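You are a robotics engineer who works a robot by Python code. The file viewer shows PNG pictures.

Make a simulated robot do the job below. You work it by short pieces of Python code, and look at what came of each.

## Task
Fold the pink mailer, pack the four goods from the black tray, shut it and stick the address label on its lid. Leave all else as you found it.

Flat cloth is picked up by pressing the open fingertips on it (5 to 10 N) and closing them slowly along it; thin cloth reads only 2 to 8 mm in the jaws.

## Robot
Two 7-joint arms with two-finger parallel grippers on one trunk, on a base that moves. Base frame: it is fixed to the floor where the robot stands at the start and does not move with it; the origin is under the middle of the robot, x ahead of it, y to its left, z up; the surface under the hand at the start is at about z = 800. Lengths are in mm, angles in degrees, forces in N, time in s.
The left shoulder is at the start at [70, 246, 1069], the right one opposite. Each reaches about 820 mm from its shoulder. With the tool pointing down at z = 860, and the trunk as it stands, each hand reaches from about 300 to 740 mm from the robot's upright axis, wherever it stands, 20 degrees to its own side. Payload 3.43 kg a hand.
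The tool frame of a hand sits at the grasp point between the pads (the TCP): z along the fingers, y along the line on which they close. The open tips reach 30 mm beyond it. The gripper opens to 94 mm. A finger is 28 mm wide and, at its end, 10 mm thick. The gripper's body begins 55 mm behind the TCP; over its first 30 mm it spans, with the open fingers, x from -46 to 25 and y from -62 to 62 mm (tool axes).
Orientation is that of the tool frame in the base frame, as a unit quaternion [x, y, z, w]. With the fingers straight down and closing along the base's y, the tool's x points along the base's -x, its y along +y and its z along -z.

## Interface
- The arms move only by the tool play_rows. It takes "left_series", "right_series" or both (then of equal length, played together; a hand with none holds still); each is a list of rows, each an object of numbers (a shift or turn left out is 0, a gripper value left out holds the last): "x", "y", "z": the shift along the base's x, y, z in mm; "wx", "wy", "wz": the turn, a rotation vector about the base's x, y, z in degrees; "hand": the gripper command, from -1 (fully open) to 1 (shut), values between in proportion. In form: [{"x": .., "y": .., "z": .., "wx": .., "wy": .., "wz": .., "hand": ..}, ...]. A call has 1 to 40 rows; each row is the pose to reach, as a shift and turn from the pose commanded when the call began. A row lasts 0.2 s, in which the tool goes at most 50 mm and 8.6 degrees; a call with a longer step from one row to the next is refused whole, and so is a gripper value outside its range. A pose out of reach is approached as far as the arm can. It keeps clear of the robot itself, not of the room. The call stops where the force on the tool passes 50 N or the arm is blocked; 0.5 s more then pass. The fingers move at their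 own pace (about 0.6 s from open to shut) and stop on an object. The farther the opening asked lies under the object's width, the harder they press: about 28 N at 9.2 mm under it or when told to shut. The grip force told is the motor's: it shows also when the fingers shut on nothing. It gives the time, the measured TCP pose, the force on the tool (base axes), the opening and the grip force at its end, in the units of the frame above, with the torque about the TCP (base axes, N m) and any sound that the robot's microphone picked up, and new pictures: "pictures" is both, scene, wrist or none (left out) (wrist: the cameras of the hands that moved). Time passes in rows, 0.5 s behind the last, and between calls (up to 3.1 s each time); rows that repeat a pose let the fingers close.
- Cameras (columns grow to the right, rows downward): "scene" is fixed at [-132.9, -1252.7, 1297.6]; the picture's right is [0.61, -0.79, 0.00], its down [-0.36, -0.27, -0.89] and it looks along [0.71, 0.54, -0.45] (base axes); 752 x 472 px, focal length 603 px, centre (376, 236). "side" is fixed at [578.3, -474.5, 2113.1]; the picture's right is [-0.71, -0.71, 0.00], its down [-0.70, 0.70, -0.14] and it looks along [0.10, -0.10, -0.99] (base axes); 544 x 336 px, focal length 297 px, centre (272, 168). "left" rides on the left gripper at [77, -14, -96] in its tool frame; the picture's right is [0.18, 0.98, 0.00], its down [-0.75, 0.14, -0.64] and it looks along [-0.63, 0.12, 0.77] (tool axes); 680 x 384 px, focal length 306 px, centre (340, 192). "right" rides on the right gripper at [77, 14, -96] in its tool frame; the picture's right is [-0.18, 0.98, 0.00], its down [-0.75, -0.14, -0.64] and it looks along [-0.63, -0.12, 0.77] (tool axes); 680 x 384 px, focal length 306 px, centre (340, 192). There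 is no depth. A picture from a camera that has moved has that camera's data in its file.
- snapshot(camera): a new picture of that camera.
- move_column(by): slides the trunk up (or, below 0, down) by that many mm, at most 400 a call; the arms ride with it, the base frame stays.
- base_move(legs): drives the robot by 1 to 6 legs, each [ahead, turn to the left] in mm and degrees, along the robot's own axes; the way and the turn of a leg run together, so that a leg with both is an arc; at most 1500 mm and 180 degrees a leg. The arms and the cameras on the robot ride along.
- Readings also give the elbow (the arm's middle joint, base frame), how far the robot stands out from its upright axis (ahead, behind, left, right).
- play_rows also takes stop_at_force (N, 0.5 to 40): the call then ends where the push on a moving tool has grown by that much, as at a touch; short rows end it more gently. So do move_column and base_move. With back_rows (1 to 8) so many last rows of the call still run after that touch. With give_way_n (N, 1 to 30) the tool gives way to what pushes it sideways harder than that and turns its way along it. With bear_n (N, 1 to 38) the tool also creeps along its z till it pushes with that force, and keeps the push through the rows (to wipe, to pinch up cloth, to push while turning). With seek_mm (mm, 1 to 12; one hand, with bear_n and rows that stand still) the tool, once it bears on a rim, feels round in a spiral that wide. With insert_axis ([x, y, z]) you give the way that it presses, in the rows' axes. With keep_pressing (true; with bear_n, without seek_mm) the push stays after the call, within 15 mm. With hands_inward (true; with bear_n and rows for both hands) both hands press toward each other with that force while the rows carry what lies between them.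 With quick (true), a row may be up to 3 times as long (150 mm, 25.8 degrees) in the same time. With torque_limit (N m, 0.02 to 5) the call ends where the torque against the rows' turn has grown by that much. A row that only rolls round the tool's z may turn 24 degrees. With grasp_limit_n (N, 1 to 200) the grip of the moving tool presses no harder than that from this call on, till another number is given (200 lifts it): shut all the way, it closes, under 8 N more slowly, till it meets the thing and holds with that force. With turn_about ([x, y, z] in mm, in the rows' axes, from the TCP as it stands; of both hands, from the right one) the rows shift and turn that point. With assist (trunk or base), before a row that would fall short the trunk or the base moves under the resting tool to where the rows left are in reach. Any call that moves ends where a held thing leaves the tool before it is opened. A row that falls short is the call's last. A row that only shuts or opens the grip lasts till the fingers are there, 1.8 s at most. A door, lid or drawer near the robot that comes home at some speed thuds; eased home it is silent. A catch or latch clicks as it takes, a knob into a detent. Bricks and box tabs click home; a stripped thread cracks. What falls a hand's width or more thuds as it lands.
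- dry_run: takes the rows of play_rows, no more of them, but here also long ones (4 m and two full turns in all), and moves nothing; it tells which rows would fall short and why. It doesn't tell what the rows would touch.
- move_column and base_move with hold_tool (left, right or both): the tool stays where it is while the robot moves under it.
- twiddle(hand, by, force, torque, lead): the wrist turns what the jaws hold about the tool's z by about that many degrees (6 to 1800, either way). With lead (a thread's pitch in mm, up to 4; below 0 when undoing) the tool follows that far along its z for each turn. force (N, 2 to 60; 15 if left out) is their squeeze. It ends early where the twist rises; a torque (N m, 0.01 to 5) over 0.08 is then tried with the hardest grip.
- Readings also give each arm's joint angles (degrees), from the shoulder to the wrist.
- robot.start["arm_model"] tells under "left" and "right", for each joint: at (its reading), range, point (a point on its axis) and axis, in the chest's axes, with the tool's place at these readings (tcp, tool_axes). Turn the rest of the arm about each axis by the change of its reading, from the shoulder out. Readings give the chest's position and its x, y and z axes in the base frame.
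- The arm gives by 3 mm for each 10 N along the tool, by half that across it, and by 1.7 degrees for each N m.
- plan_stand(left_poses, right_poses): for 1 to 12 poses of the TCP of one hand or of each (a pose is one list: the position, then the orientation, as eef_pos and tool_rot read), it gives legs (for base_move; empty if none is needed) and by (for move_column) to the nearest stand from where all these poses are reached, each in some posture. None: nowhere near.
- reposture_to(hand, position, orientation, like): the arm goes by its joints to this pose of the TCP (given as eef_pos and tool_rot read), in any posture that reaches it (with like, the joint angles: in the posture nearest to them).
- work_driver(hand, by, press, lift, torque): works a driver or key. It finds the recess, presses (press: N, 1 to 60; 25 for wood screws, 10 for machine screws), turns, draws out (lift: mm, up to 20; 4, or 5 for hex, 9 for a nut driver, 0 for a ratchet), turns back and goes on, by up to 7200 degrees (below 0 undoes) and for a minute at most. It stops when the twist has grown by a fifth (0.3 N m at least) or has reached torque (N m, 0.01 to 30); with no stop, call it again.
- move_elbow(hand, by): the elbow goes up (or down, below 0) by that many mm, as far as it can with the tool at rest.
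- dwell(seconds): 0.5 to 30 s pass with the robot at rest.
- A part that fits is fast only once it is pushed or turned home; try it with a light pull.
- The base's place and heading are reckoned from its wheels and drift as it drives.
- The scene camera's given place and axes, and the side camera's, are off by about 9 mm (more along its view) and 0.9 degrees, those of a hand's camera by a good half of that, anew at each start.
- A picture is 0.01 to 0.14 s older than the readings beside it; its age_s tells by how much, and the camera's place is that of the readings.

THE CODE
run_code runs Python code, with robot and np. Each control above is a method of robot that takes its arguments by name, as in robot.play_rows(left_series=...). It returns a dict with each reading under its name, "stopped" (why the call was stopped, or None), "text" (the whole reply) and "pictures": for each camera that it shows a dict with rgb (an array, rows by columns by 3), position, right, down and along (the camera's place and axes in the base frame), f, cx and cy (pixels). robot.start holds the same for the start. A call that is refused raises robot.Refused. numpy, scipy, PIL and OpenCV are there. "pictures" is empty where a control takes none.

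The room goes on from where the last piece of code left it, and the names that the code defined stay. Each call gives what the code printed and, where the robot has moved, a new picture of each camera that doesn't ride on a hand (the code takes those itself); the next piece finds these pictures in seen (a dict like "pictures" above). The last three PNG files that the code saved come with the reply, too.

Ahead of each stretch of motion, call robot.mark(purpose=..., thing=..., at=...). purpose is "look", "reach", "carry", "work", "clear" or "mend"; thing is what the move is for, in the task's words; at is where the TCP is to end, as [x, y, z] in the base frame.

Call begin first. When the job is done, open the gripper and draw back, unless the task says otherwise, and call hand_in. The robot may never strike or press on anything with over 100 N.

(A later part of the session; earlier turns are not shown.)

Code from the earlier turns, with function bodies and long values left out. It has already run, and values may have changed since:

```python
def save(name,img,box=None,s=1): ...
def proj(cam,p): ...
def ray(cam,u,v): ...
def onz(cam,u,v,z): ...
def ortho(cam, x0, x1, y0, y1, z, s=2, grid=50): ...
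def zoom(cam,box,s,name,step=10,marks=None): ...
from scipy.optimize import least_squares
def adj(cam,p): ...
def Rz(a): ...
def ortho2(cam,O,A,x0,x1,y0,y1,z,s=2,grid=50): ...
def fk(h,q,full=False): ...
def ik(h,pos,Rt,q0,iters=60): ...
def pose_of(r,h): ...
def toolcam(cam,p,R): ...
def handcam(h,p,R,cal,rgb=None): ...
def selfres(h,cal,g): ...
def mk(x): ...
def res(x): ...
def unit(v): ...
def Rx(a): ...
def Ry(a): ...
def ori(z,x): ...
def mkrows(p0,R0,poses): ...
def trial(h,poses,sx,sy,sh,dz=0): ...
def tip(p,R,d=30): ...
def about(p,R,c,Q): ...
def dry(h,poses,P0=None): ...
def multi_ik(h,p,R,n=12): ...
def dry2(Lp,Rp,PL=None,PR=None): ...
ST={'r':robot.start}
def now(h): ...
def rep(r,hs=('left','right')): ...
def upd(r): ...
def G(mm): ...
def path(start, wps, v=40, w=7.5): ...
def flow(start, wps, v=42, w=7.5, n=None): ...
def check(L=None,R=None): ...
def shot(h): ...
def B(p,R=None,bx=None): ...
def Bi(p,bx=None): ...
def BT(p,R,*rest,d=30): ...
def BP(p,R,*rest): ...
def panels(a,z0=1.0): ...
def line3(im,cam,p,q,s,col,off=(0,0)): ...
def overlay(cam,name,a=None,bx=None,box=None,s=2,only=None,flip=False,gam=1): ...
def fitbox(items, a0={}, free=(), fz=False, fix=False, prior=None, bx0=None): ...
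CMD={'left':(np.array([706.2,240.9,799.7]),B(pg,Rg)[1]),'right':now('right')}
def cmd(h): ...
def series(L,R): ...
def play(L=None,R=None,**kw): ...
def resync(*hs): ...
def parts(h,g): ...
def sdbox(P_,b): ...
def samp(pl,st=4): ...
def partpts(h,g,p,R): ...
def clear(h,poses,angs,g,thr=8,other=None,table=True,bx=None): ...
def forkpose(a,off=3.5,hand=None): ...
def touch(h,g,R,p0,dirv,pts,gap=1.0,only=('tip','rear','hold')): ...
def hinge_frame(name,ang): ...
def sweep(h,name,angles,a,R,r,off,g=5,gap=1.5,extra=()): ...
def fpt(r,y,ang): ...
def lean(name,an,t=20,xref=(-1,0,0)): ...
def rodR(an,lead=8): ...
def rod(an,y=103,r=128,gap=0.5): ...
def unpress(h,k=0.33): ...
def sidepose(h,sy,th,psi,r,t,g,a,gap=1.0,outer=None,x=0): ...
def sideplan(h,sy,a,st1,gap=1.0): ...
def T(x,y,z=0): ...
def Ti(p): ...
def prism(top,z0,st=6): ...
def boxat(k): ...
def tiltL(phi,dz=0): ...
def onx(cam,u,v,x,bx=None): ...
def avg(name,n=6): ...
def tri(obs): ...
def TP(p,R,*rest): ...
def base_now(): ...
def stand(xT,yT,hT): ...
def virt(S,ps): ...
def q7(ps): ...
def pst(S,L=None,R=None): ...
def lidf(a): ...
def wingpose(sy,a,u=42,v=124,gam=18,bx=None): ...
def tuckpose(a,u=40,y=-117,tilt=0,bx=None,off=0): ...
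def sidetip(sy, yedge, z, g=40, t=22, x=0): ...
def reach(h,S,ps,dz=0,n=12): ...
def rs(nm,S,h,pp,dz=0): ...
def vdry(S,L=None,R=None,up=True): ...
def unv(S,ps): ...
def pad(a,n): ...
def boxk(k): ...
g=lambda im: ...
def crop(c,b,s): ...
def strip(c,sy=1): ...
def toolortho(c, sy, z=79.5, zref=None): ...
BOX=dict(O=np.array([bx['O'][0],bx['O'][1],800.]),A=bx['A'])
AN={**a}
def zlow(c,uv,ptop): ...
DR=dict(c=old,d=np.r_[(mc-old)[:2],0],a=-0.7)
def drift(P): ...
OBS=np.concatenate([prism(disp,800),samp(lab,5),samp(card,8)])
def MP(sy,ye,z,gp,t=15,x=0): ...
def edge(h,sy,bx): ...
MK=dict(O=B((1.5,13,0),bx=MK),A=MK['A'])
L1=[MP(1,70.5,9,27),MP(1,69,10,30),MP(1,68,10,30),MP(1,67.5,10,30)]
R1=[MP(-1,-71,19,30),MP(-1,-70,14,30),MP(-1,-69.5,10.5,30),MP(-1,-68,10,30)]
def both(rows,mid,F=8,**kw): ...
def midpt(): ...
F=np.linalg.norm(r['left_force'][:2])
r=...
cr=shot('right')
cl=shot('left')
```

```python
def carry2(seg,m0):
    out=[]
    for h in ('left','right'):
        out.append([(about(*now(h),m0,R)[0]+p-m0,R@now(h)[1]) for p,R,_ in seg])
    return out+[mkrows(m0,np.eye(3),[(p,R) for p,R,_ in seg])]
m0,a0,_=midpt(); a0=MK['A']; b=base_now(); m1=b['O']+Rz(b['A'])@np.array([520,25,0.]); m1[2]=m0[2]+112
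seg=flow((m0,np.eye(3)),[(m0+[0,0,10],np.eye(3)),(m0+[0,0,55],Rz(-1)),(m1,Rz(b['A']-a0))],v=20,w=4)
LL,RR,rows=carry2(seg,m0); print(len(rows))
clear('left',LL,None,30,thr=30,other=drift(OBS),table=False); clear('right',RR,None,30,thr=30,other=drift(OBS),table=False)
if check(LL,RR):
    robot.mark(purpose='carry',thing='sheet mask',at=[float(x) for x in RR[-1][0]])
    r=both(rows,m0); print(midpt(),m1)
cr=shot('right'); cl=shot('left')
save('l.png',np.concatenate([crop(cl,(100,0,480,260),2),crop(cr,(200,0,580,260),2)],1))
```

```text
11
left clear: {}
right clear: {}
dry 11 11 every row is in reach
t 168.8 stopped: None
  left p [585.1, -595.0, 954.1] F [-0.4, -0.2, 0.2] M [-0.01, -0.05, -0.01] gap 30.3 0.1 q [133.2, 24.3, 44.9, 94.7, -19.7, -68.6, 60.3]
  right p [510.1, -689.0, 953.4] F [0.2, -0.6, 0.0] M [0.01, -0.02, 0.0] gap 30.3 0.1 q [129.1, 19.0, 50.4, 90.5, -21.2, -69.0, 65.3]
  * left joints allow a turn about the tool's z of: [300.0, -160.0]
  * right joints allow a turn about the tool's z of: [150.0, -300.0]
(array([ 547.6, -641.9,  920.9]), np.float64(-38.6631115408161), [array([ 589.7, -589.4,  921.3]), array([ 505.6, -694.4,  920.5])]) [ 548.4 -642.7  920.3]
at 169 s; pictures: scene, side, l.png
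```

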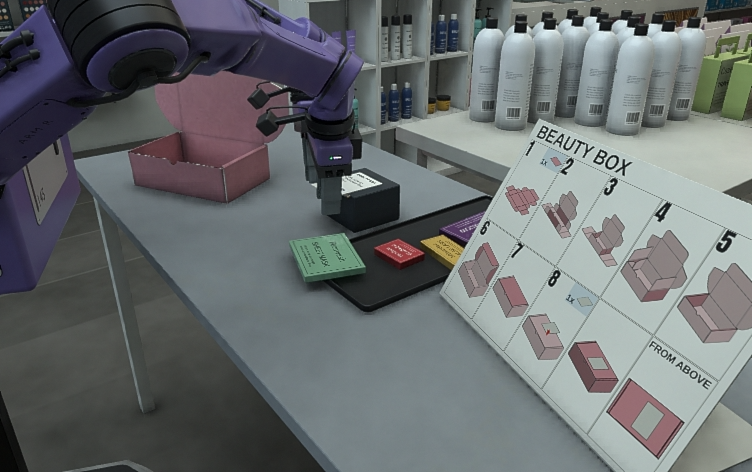

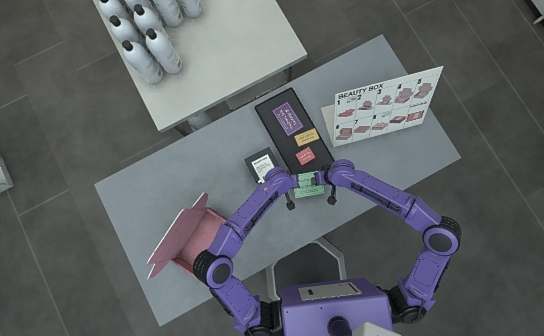

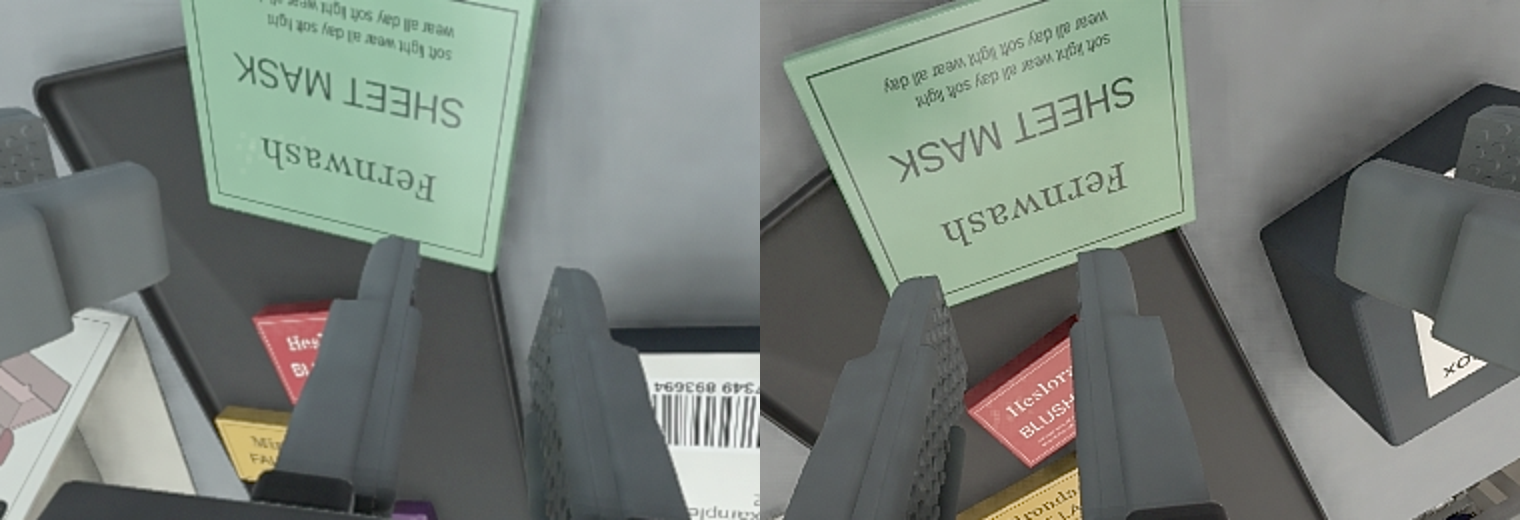

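```python
print(r['text'])
cr=avg('right',3); cl=avg('left',3); sc=avg('scene',3)
c1=dict(cl); c1['rgb']=g(cl['rgb']); c2=dict(cr); c2['rgb']=g(cr['rgb']); c3=dict(sc); c3['rgb']=g(sc['rgb'])
zoom(c1,(100,0,420,200),4,'z1.png'); zoom(c2,(180,0,500,200),4,'z2.png'); zoom(c3,(275,215,435,320),8,'z3.png')
```

```text
clock: 168.8
left_eef_pos: [585.1, -595.0, 954.1]
left_tool_rot: [0.338, 0.933, -0.117, -0.044]
left_force: [-0.4, -0.2, 0.2]
left_moment: [-0.01, -0.05, -0.01]
left_finger_gap: 30.3
left_finger_force: 0.1
left_joint angles: [133.2, 24.3, 44.9, 94.7, -19.7, -68.6, 60.3]
left_elbow: [574.7, -242.3, 1243.3]
right_eef_pos: [510.1, -689.0, 953.4]
right_tool_rot: [0.338, 0.933, 0.12, 0.044]
right_force: [0.2, -0.6, 0.0]
right_moment: [0.01, -0.02, 0.0]
right_finger_gap: 30.3
right_finger_force: 0.1
right_joint angles: [129.1, 19.0, 50.4, 90.5, -21.2, -69.0, 65.3]
right_elbow: [158.2, -762.9, 1235.5]
left joints allow a turn about the tool's z of: [300.0, -160.0]
right joints allow a turn about the tool's z of: [150.0, -300.0]
trunk travel left (down, up): [-652.0, 188.0]
robot x, y, heading: [134.0, -327.6, -40.0]
stands out: [578.0, 272.0, 424.0, 396.0]
chest position: [134.4, -327.0, 1071.2]
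chest axes: [[0.7657, -0.6432, -0.0003], [0.6432, 0.7657, 0.0002], [0.0001, -0.0004, 1.0]]
at 169 s; pictures: z1.png, z2.png, z3.png
```

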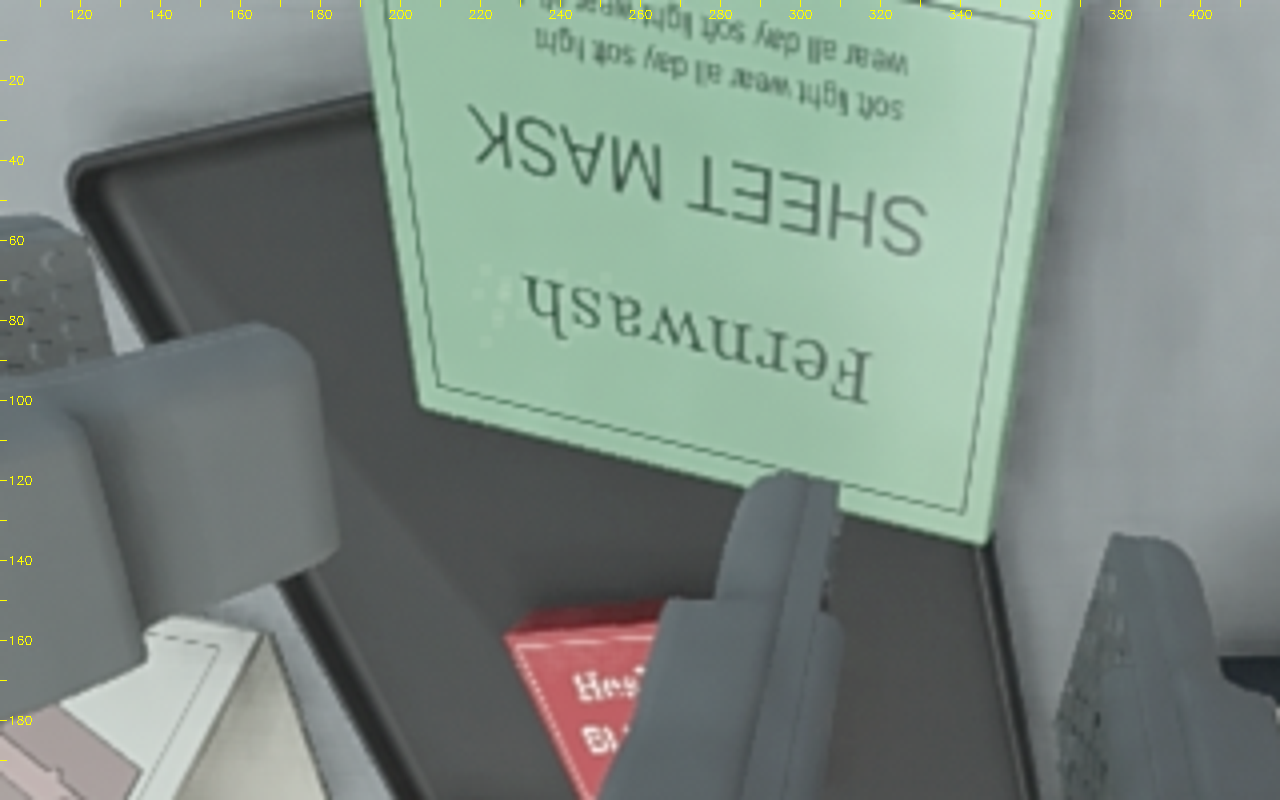

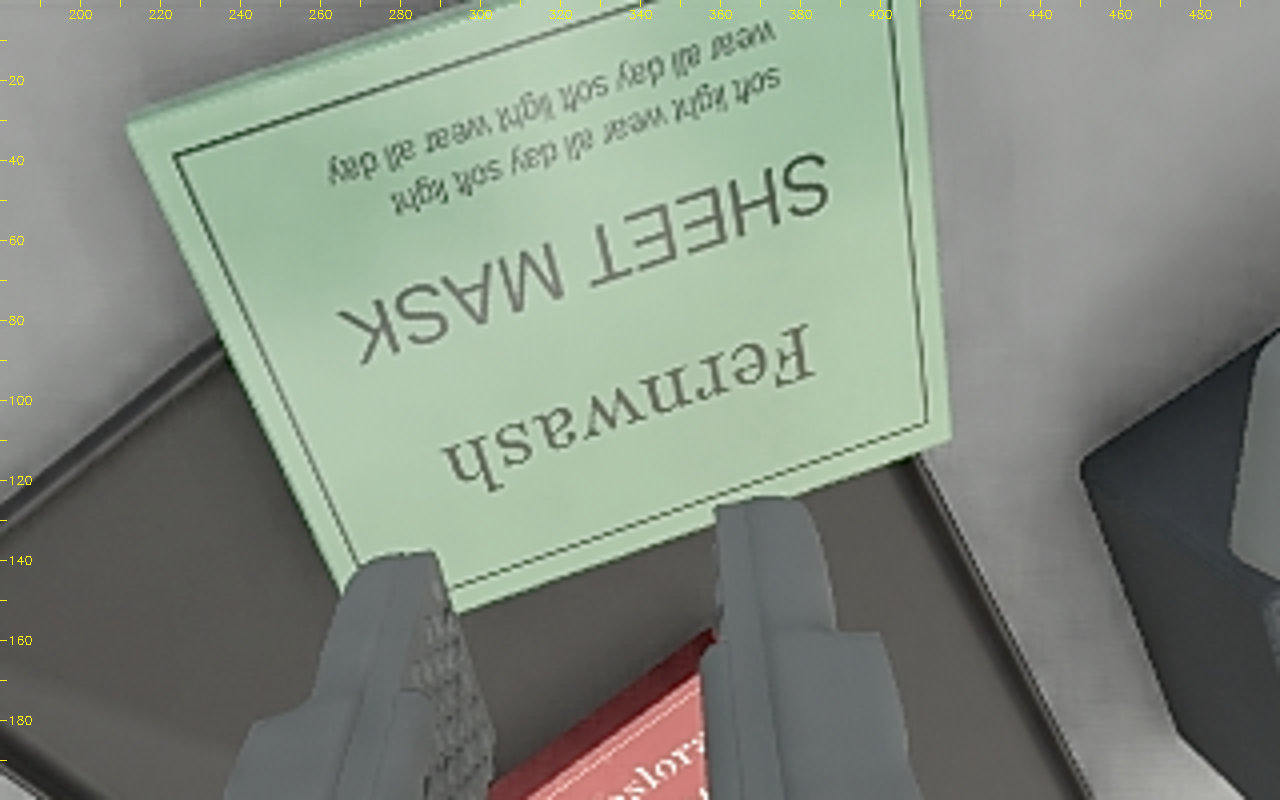

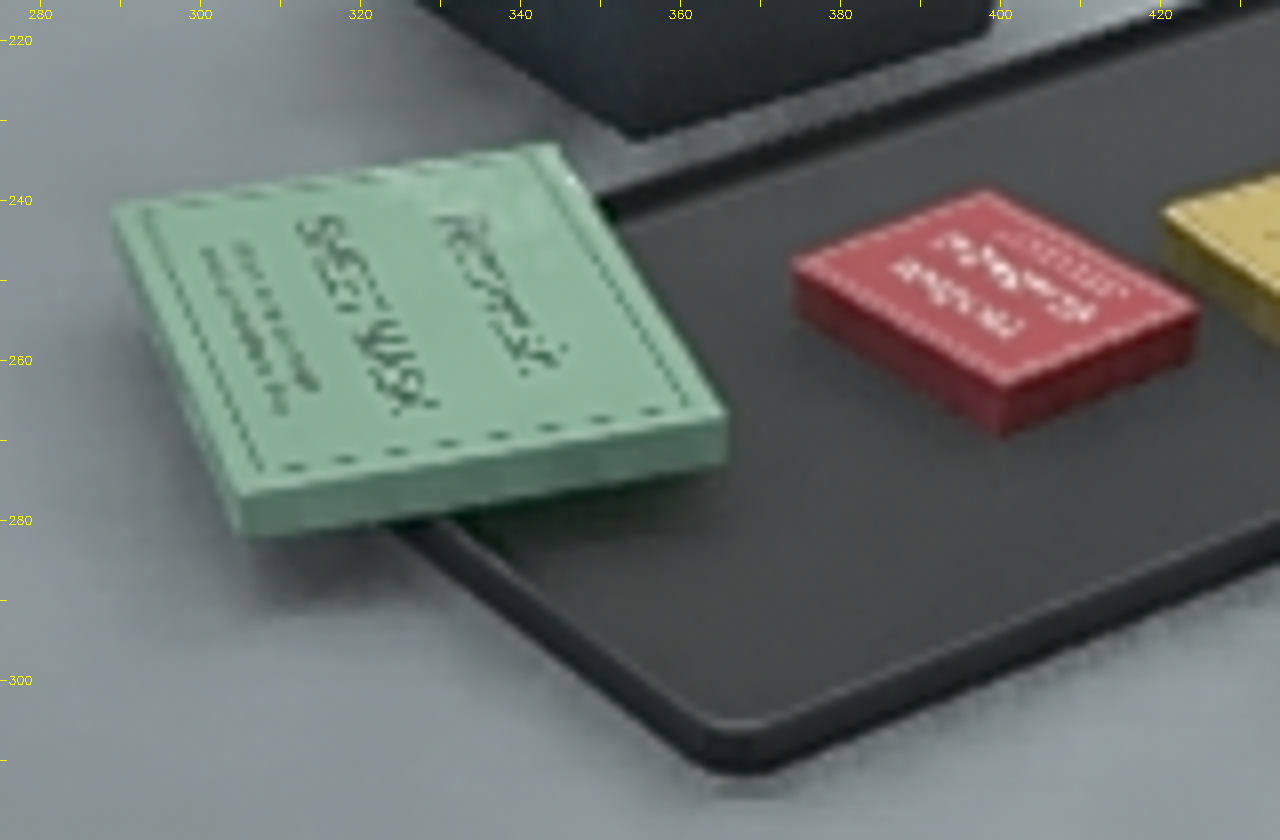

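```python
def fitrect(items,w,l,x0):
    cs={'FR':(-w/2,-l/2),'FL':(-w/2,l/2),'BL':(w/2,l/2),'BR':(w/2,-l/2)}
    def f(x): return np.concatenate([proj(c,np.array([x[0],x[1],x[3]])+Rz(x[2])@np.r_[cs[k],0])-uv for c,k,uv in items])
    s=least_squares(f,x0); print(np.round(s.x,1),np.round(s.fun,1)); return s.x
x=fitrect([(cl,'BR',(205,101.5)),(cl,'BL',(347,135.7)),(cr,'FR',(211.5,31.5)),(cr,'BL',(417.7,109.3))],100,130,[530,-650,-37,821])
xs=fitrect([(sc,'FL',(289,240.5)),(sc,'BL',(344.5,232.8)),(sc,'BR',(365.8,266.3)),(sc,'FR',(305.2,277))],100,130,[530,-650,-37,821])
print('scene, drifted',drift(np.r_[xs[:2],xs[3]]))
MK=dict(O=np.array([x[0],x[1],800.]),A=x[2]); b=base_now()
print('in robot frame',Rz(-b['A'])@(MK['O']-b['O']),MK['A']-b['A'],'table',Ti(MK['O']))
BOXo=dict(O=drift(BOX['O']),A=BOX['A']+DR['a']); d=BOXo['O']-b['O']; print('box',np.hypot(*d[:2]),np.degrees(np.arctan2(d[1],d[0])),BOXo)
im=np.concatenate([ortho2(c,MK['O'],MK['A'],-70,110,-130,130,x[3]-800,s=2.6,grid=10) for c in (cl,cr)],1); save('o.png',g(im))
```

```text
[ 530.6 -662.2  -36.1  821.5] [ 0.6  0.3 -1.3 -0.4  0.2 -0.2  0.5 -0.1]
[ 542.7 -659.1  -35.1  823.7] [-0.   0.1 -0.2  0.2  0.4  0.5 -0.1 -0.7]
scene, drifted [ 527.2 -665.2  823.7]
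in robot frame [518.9  -1.4 800. ] 3.890520504429176 table [ 210.5 -842.3    0. ]
box 550.5409182030829 15.179666454242637 {'O': array([ 665.3, -183.4,  800. ]), 'A': np.float64(11.766347897333805)}
at 169 s; pictures: o.png
```

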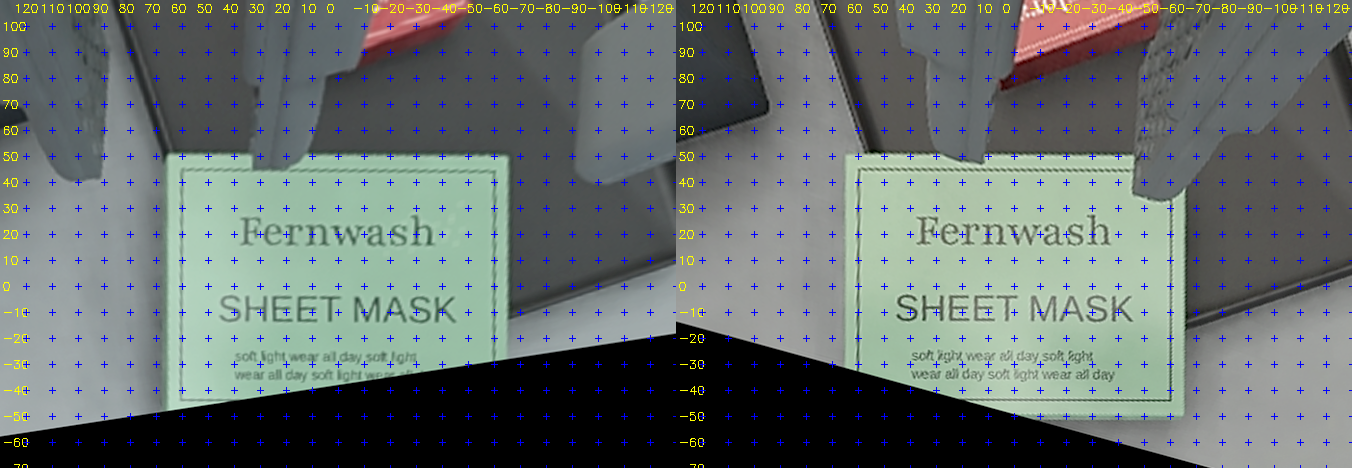

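```python
L1=flow(cmd('left'),[MP(1,71,60,32),MP(1,70,17.5,32)],v=24,n=7)+[MP(1,y,17.5,32) for y in (67,64.5,62.5,61)]
R1=flow(cmd('right'),[MP(-1,-71,60,32),MP(-1,-70,17.5,32)],v=24,n=7)+[MP(-1,-y,17.5,32) for y in (67,64.5,62.5,61)]
clear('left',L1,None,32,thr=30,other=drift(OBS),table=False)
clear('right',R1,None,32,thr=50,other=[partpts('left',32,p,R) for p,R,_ in L1],table=False)
if check(L1,R1):
    robot.mark(purpose='mend',thing='sheet mask: take it up again',at=[float(x) for x in R1[-1][0]])
    r=play(L1[:7],R1[:7])
    print(edge('left',1,MK),edge('right',-1,MK))
    cr=shot('right'); cl=shot('left'); sc=shot('scene')
    save('l.png',np.concatenate([crop(cl,(100,0,480,260),2),crop(cr,(200,0,580,260),2)],1)); save('s.png',crop(sc,(260,190,400,310),7))
```

```text
left clear: {('body', 'other'): (18.5, 6)}
right clear: {('body', 'other'): (23.0, 10), ('tip+', 'other'): (41.8, 10), ('rear+', 'other'): (45.8, 10), ('hold+', 'other'): (47.3, 10)}
dry 11 11 every row is in reach
left miss [ 0.2 -1.6 -0.1] [-0.1 -0.1  0.1]
right miss [-0.5  0.2  0.6] [ 0.2 -0.3 -0.4]
t 170.9 stopped: None
  left p [567.5, -613.5, 850.5] F [-0.1, 0.9, 5.6] M [-0.09, 0.11, -0.02] gap 32.4 1.0 q [123.9, 17.9, 40.5, 95.5, -29.0, -50.5, 60.8]
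  right p [493.4, -712.3, 851.2] F [0.4, -1.3, 2.1] M [0.02, -0.03, -0.01] gap 32.2 0.0 q [119.1, 21.3, 45.6, 92.1, -31.0, -57.5, 55.5]
  * left joints allow a turn about the tool's z of: [260.0, -160.0]
  * right joints allow a turn about the tool's z of: [160.0, -250.0]
(array([ 1.2, 68.9, 17.3]), array([ 1.2, 37.6, 25.7])) (array([ -0.5, -70. ,  18. ]), array([ -0.3, -39. ,  26.5]))
at 171 s; pictures: scene, side, l.png, s.png
```

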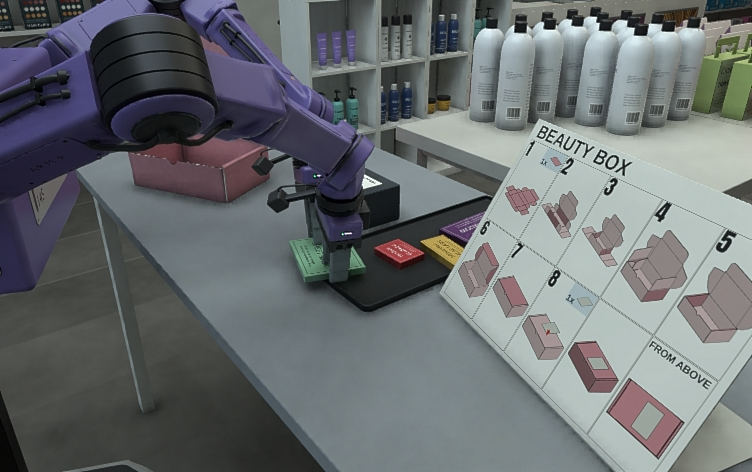

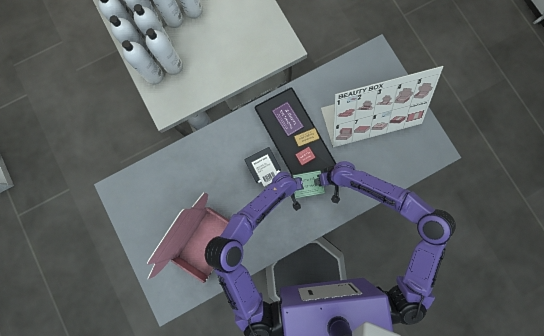

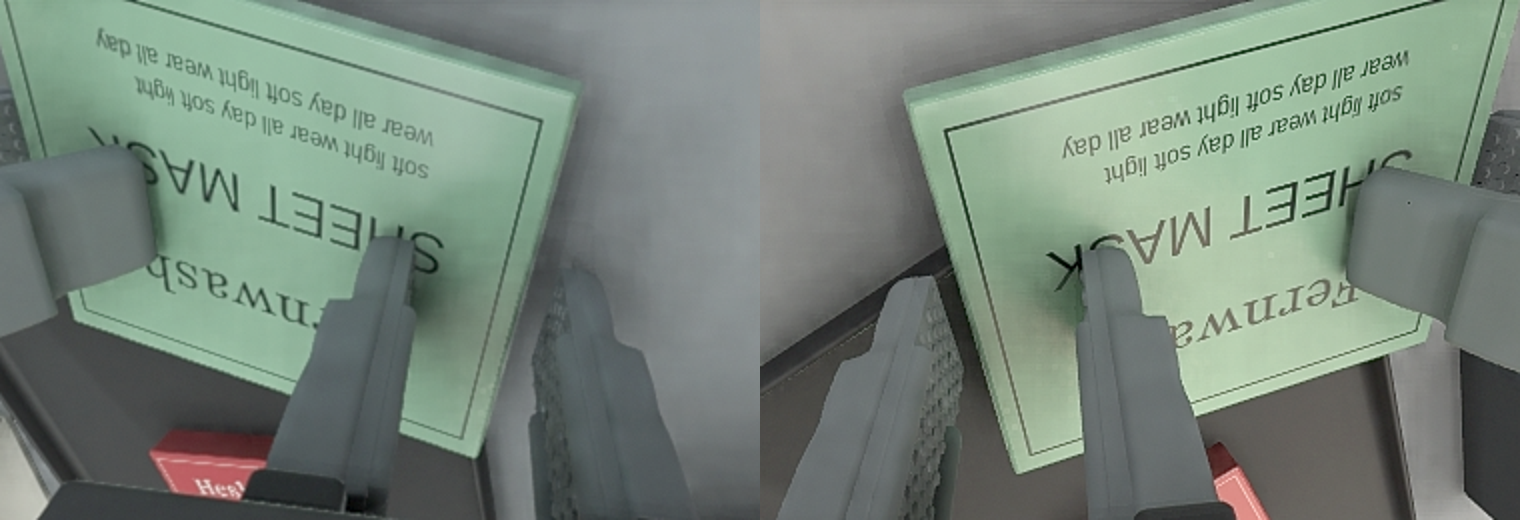

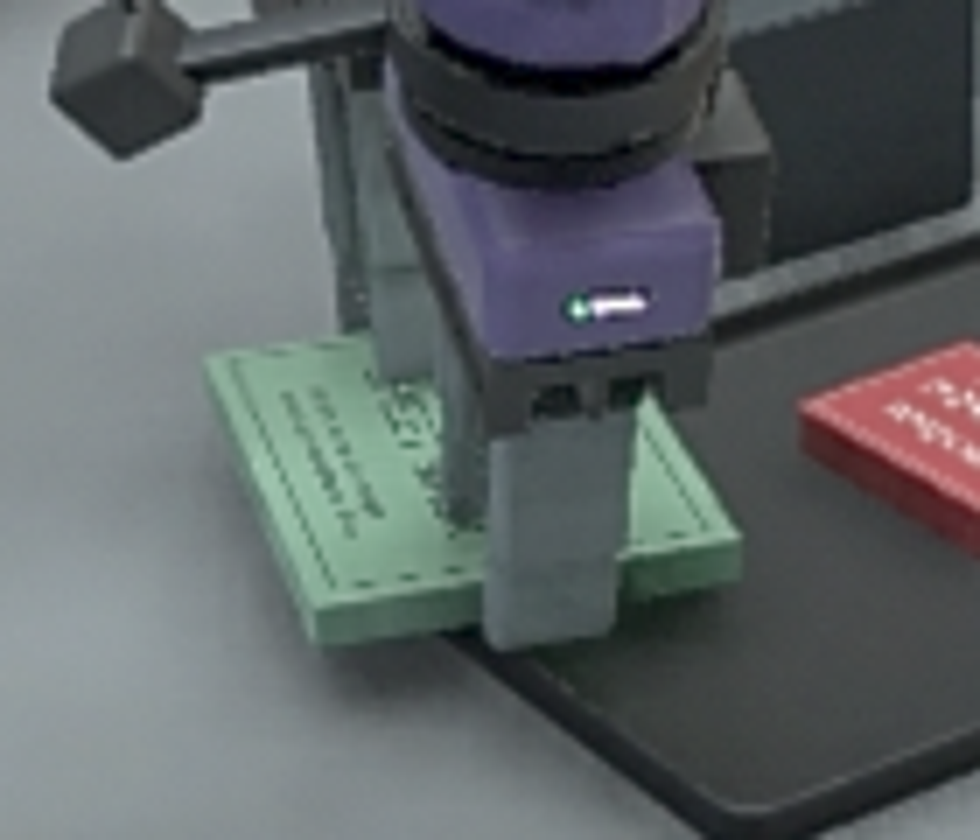

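```python
ys=[(69,20.5),(66.5,20.7),(64,20.7),(62,20.7),(60.5,20.7)]
L1=[MP(1,y,z+0.5,32) for y,z in ys]; R1=[MP(-1,-y,z-0.3,32) for y,z in ys]
if check(L1,R1):
    r=play(L1,R1)
    print(edge('left',1,MK),edge('right',-1,MK))
    cr=shot('right'); cl=shot('left'); sc=shot('scene')
    save('l.png',np.concatenate([crop(cl,(100,0,480,260),2),crop(cr,(200,0,580,260),2)],1)); save('s.png',crop(sc,(260,190,400,310),7))
```

```text
dry 5 5 every row is in reach
left miss [ 2.5  2.2 -1.6] [ 0.4 -0.3  0. ]
right miss [-2.7 -1.1  0.3] [-0.2  0.1 -0.3]
t 172.1 stopped: None
  left p [564.2, -617.3, 852.7] F [4.5, 7.3, 0.1] M [0.24, -0.22, -0.07] gap 33.8 4.1 q [123.6, 17.1, 41.6, 94.7, -29.4, -52.0, 62.7]
  right p [496.8, -706.0, 853.8] F [-4.0, -7.9, 0.5] M [-0.25, 0.11, 0.03] gap 33.8 3.8 q [119.7, 20.1, 45.7, 91.9, -30.5, -57.9, 56.5]
  * left joints allow a turn about the tool's z of: [260.0, -160.0]
  * right joints allow a turn about the tool's z of: [160.0, -260.0]
(array([ 0.7, 64.9, 19.4]), array([ 0.7, 32.2, 27.9])) (array([ -1.5, -64. ,  20.5]), array([ -1.3, -31.3,  29.1]))
at 172 s; pictures: scene, side, l.png, s.png
```

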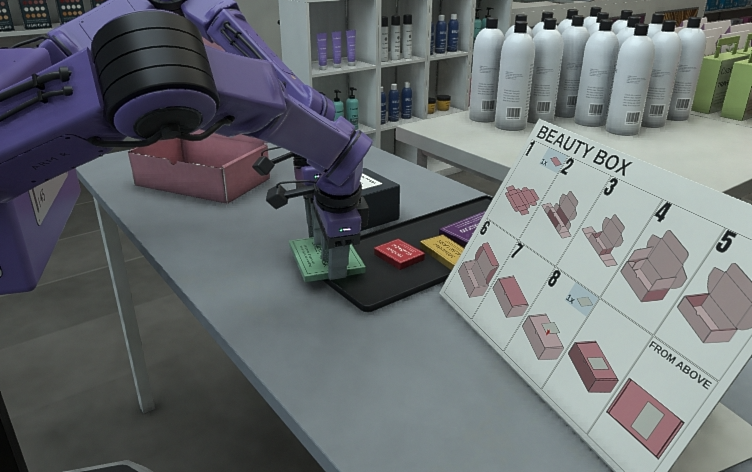

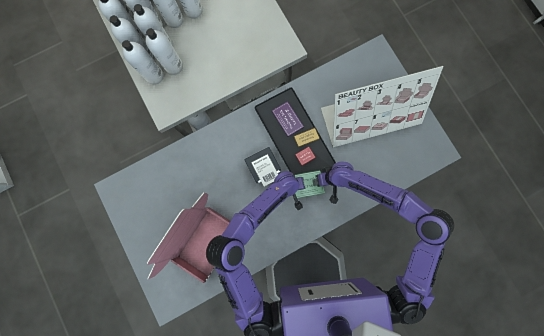

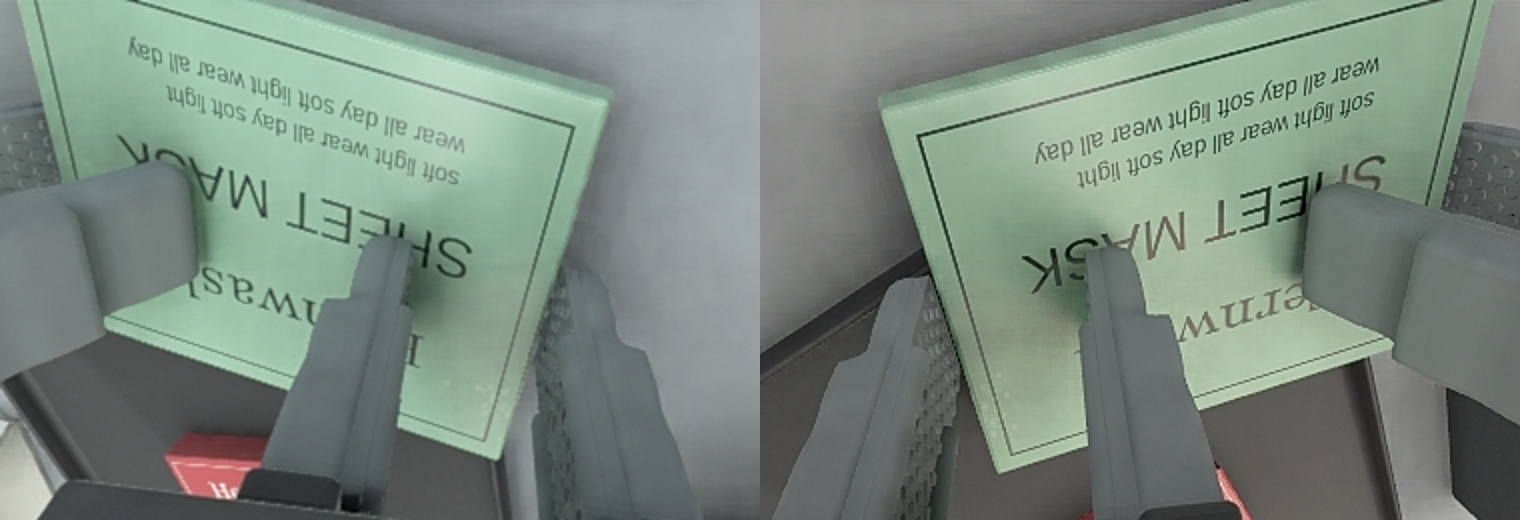

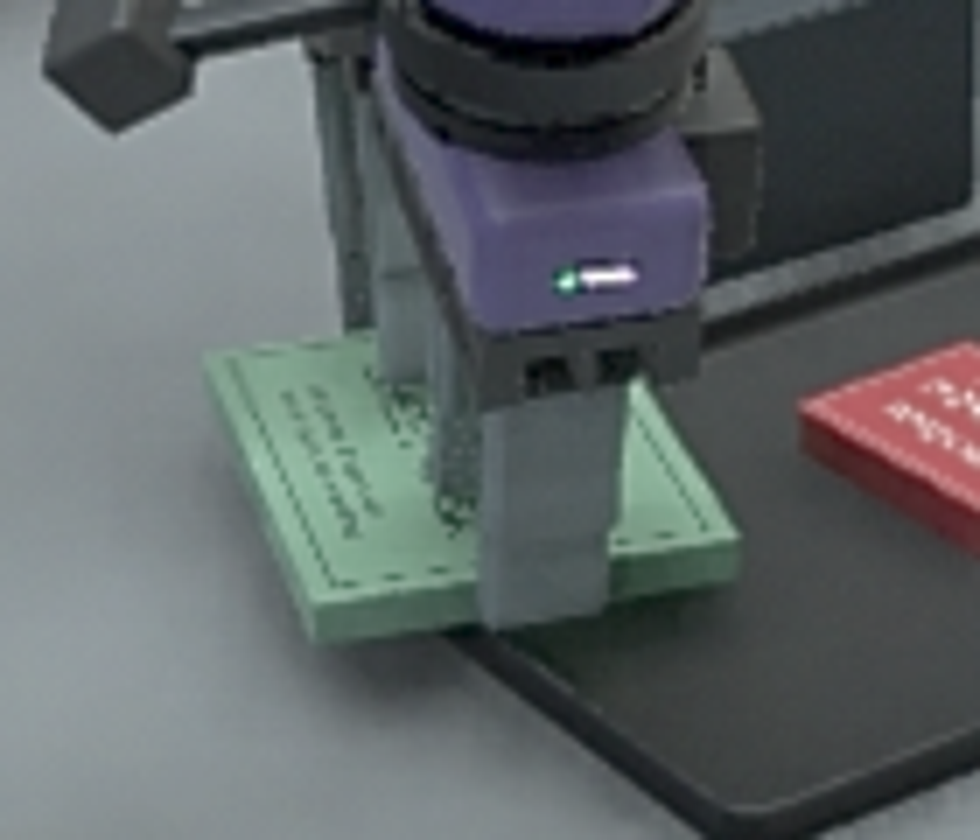

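```python
def ride(r):
    # arms ride with trunk/base: carry the commanded poses along
    b0=base_now(); z0=ST['r']['chest position'][2]; upd(r); b1=base_now(); dz=ST['r']['chest position'][2]-z0
    Q=Rz(b1['A']-b0['A'])
    for h in ('left','right'):
        p,R=CMD[h]; CMD[h]=(b1['O']+Q@(p-b0['O'])+[0,0,dz],Q@R)
    rep(r); return r
robot.mark(purpose='carry',thing='sheet mask',at=[float(x) for x in B((0,-61,140),bx=BOXo)])
r=ride(robot.move_column(by=88))
if np.linalg.norm(r['left_force'][:2])>6:
    r=ride(robot.base_move(legs=[[0.0,53.0]])); print(r['robot x, y, heading'])
cr=avg('right',3); cl=avg('left',3)
overlay(cr,'r.png',AN,bx=BOXo,s=2); overlay(cl,'l.png',AN,bx=BOXo,s=2)
```

```text
t 173.8 stopped: None
  left p [564.1, -620.2, 940.0] F [5.8, 8.7, 0.3] M [0.29, -0.17, -0.04] gap 33.9 4.7 q [123.4, 16.8, 41.6, 94.4, -29.4, -52.1, 62.7]
  right p [498.5, -706.7, 940.9] F [-5.8, -7.5, 0.6] M [-0.22, 0.19, -0.02] gap 33.8 4.8 q [118.8, 20.4, 46.7, 91.7, -31.7, -58.6, 57.5]
t 178.4 stopped: None
  left p [626.3, -159.9, 940.8] F [-2.1, 9.3, 0.0] M [0.32, 0.07, -0.01] gap 33.9 3.8 q [123.5, 16.9, 41.5, 94.6, -29.4, -52.0, 62.7]
  right p [657.5, -266.5, 940.8] F [3.1, -8.9, 0.2] M [-0.31, -0.05, 0.01] gap 33.8 4.8 q [118.9, 20.4, 46.6, 91.7, -31.6, -58.5, 57.4]
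[136.1, -325.7, 12.8]
at 178 s; pictures: scene, side, r.png, l.png
```

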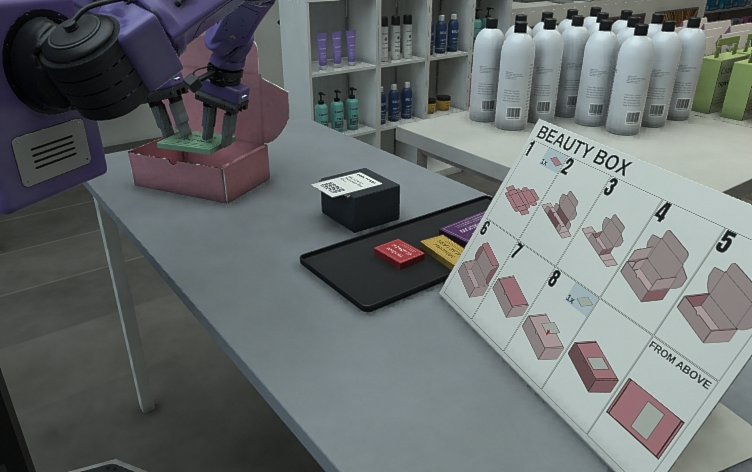

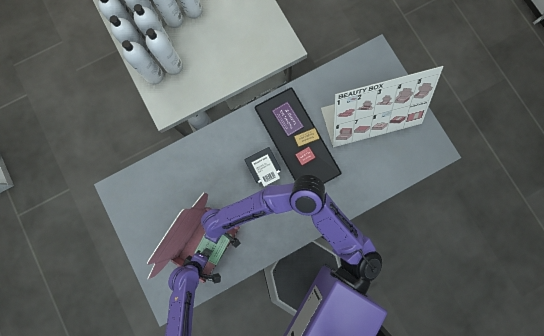

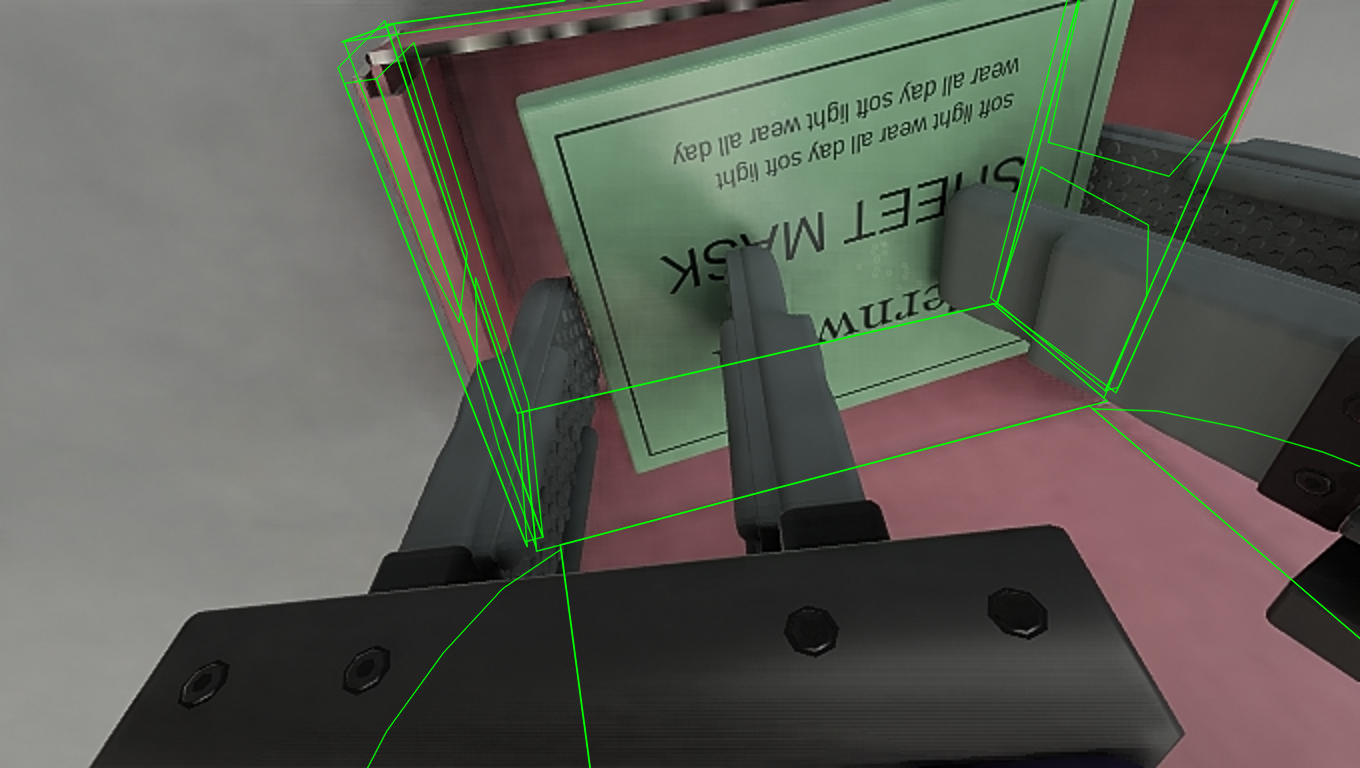

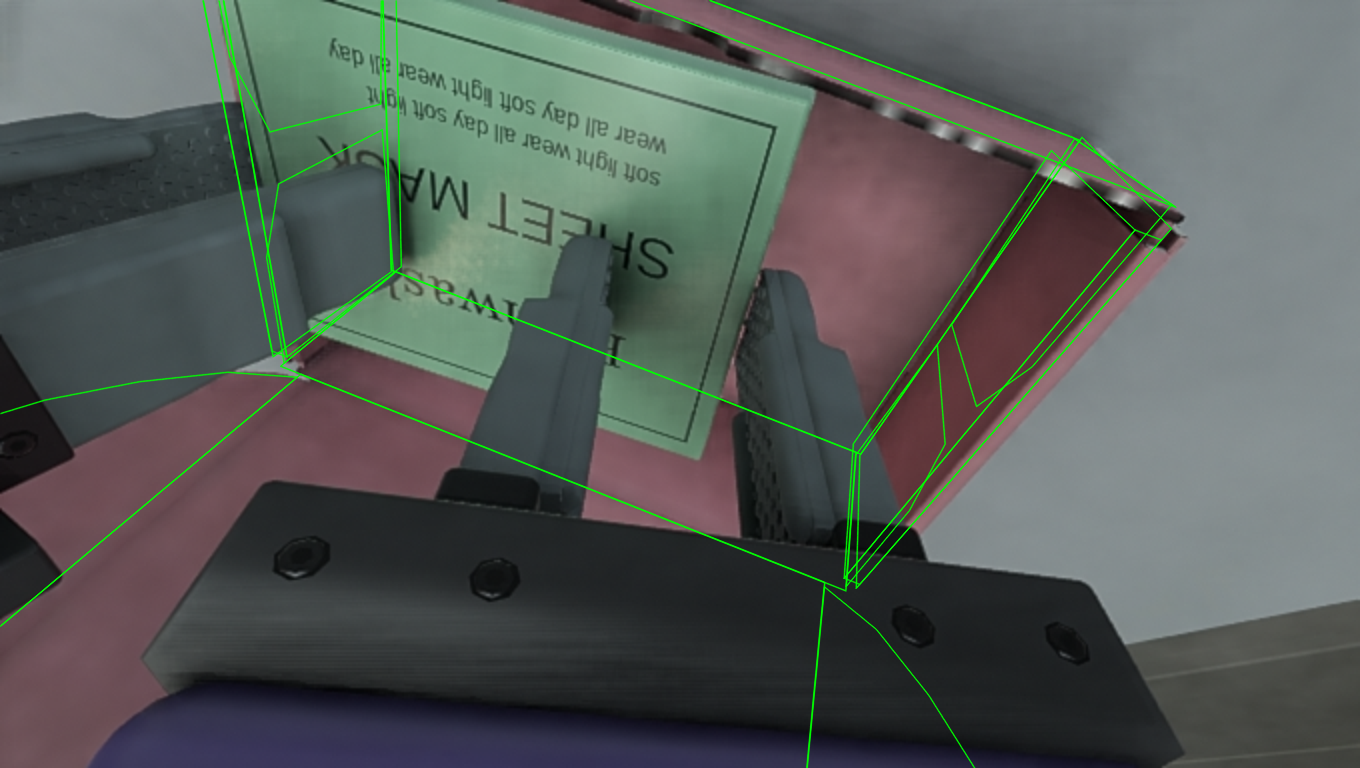

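```python
items=[(cr,('front',2),(184,29.5)),(cl,('front',1),(591,108.5)),(cl,(-80.3,125,0),(548,73),2),(cl,('lid',0),(152,188)),(cr,('lid',3),(547,206),2),(cl,(-80,126.5,79),(593.5,118.5)),(cr,(-80,-126.5,79),(180,37))]
bx,a=fitbox(items,AN,['front'],fz=True,bx0=BOXo)
BOXw=dict(BOX); BOX=dict(O=np.array([bx['O'][0],bx['O'][1],800.]),A=bx['A']); AN={**a}
m0,a0,e=midpt(); print(Bi(m0),a0-BOX['A'],[Bi(x) for x in e])
overlay(cr,'r.png',AN,bx=bx,s=2); overlay(cl,'l.png',AN,bx=bx,s=2)
Rm=now('left')[1]; ya=np.degrees(np.arctan2(-Rm[1,0],-Rm[0,0])); print('hand yaw',ya-BOX['A'])
for dz in (-95,-98,-101):
    sh=B((6,0,0))-m0; sh[2]=dz
    print(dz,'pad edge z',m0[2]+dz-800)
    for h in ('left','right'): clear(h,[(now(h)[0]+sh,now(h)[1])],AN,34,thr=14,table=False)
```

```text
box {'O': array([ 665.7, -179.2,  799. ]), 'A': np.float64(12.021091052117793)} {'front': 87.2}
[[0.1, -1.0], [-0.0, 1.8], [-3.6, -2.8], [4.6, 2.0], [1.0, -4.3], [-0.0, 0.0], [-1.8, 0.2]]
[-30.4 -28.2 107.5] 4.306225548668426 [array([-35.2,  36.2, 107.6]), array([-25.5, -92.5, 107.5])]
hand yaw 4.919970860234049
-95 pad edge z 12.54183142771626
left clear: {('tip+', 'base'): (9.2, 0), ('body', 'eFL'): (10.2, 0), ('body', 'eBL'): (13.9, 0), ('body', 'sL'): (6.1, 0), ('body', 'pL'): (5.9, 0), ('body', 'iL'): (6.6, 0)}
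right clear: {('tip-', 'base'): (9.1, 0), ('body', 'eBR'): (8.2, 0), ('body', 'sR'): (5.4, 0), ('body', 'pR'): (5.4, 0), ('body', 'iR'): (6.4, 0)}
-98 pad edge z 9.54183142771626
left clear: {('tip+', 'base'): (6.2, 0), ('body', 'eFL'): (7.4, 0), ('body', 'eBL'): (11.2, 0), ('body', 'sL'): (3.1, 0), ('body', 'pL'): (3.0, 0), ('body', 'iL'): (3.7, 0)}
right clear: {('tip-', 'base'): (6.1, 0), ('body', 'eBR'): (5.2, 0), ('body', 'sR'): (2.4, 0), ('body', 'pR'): (2.4, 0), ('body', 'iR'): (3.5, 0)}
-101 pad edge z 6.541831427716261
left clear: {('tip+', 'base'): (3.2, 0), ('tip-', 'base'): (13.8, 0), ('body', 'eFL'): (4.7, 0), ('body', 'eBL'): (8.5, 0), ('body', 'sL'): (0.1, 0), ('body', 'pL'): (-0.0, 0), ('body', 'iL'): (0.8, 0)}
right clear: {('tip-', 'base'): (3.2, 0), ('body', 'eFR'): (12.8, 0), ('body', 'eBR'): (2.3, 0), ('body', 'sR'): (-0.5, 0), ('body', 'pR'): (-0.5, 0), ('body', 'iR'): (0.6, 0)}
at 178 s; pictures: r.png, l.png
```

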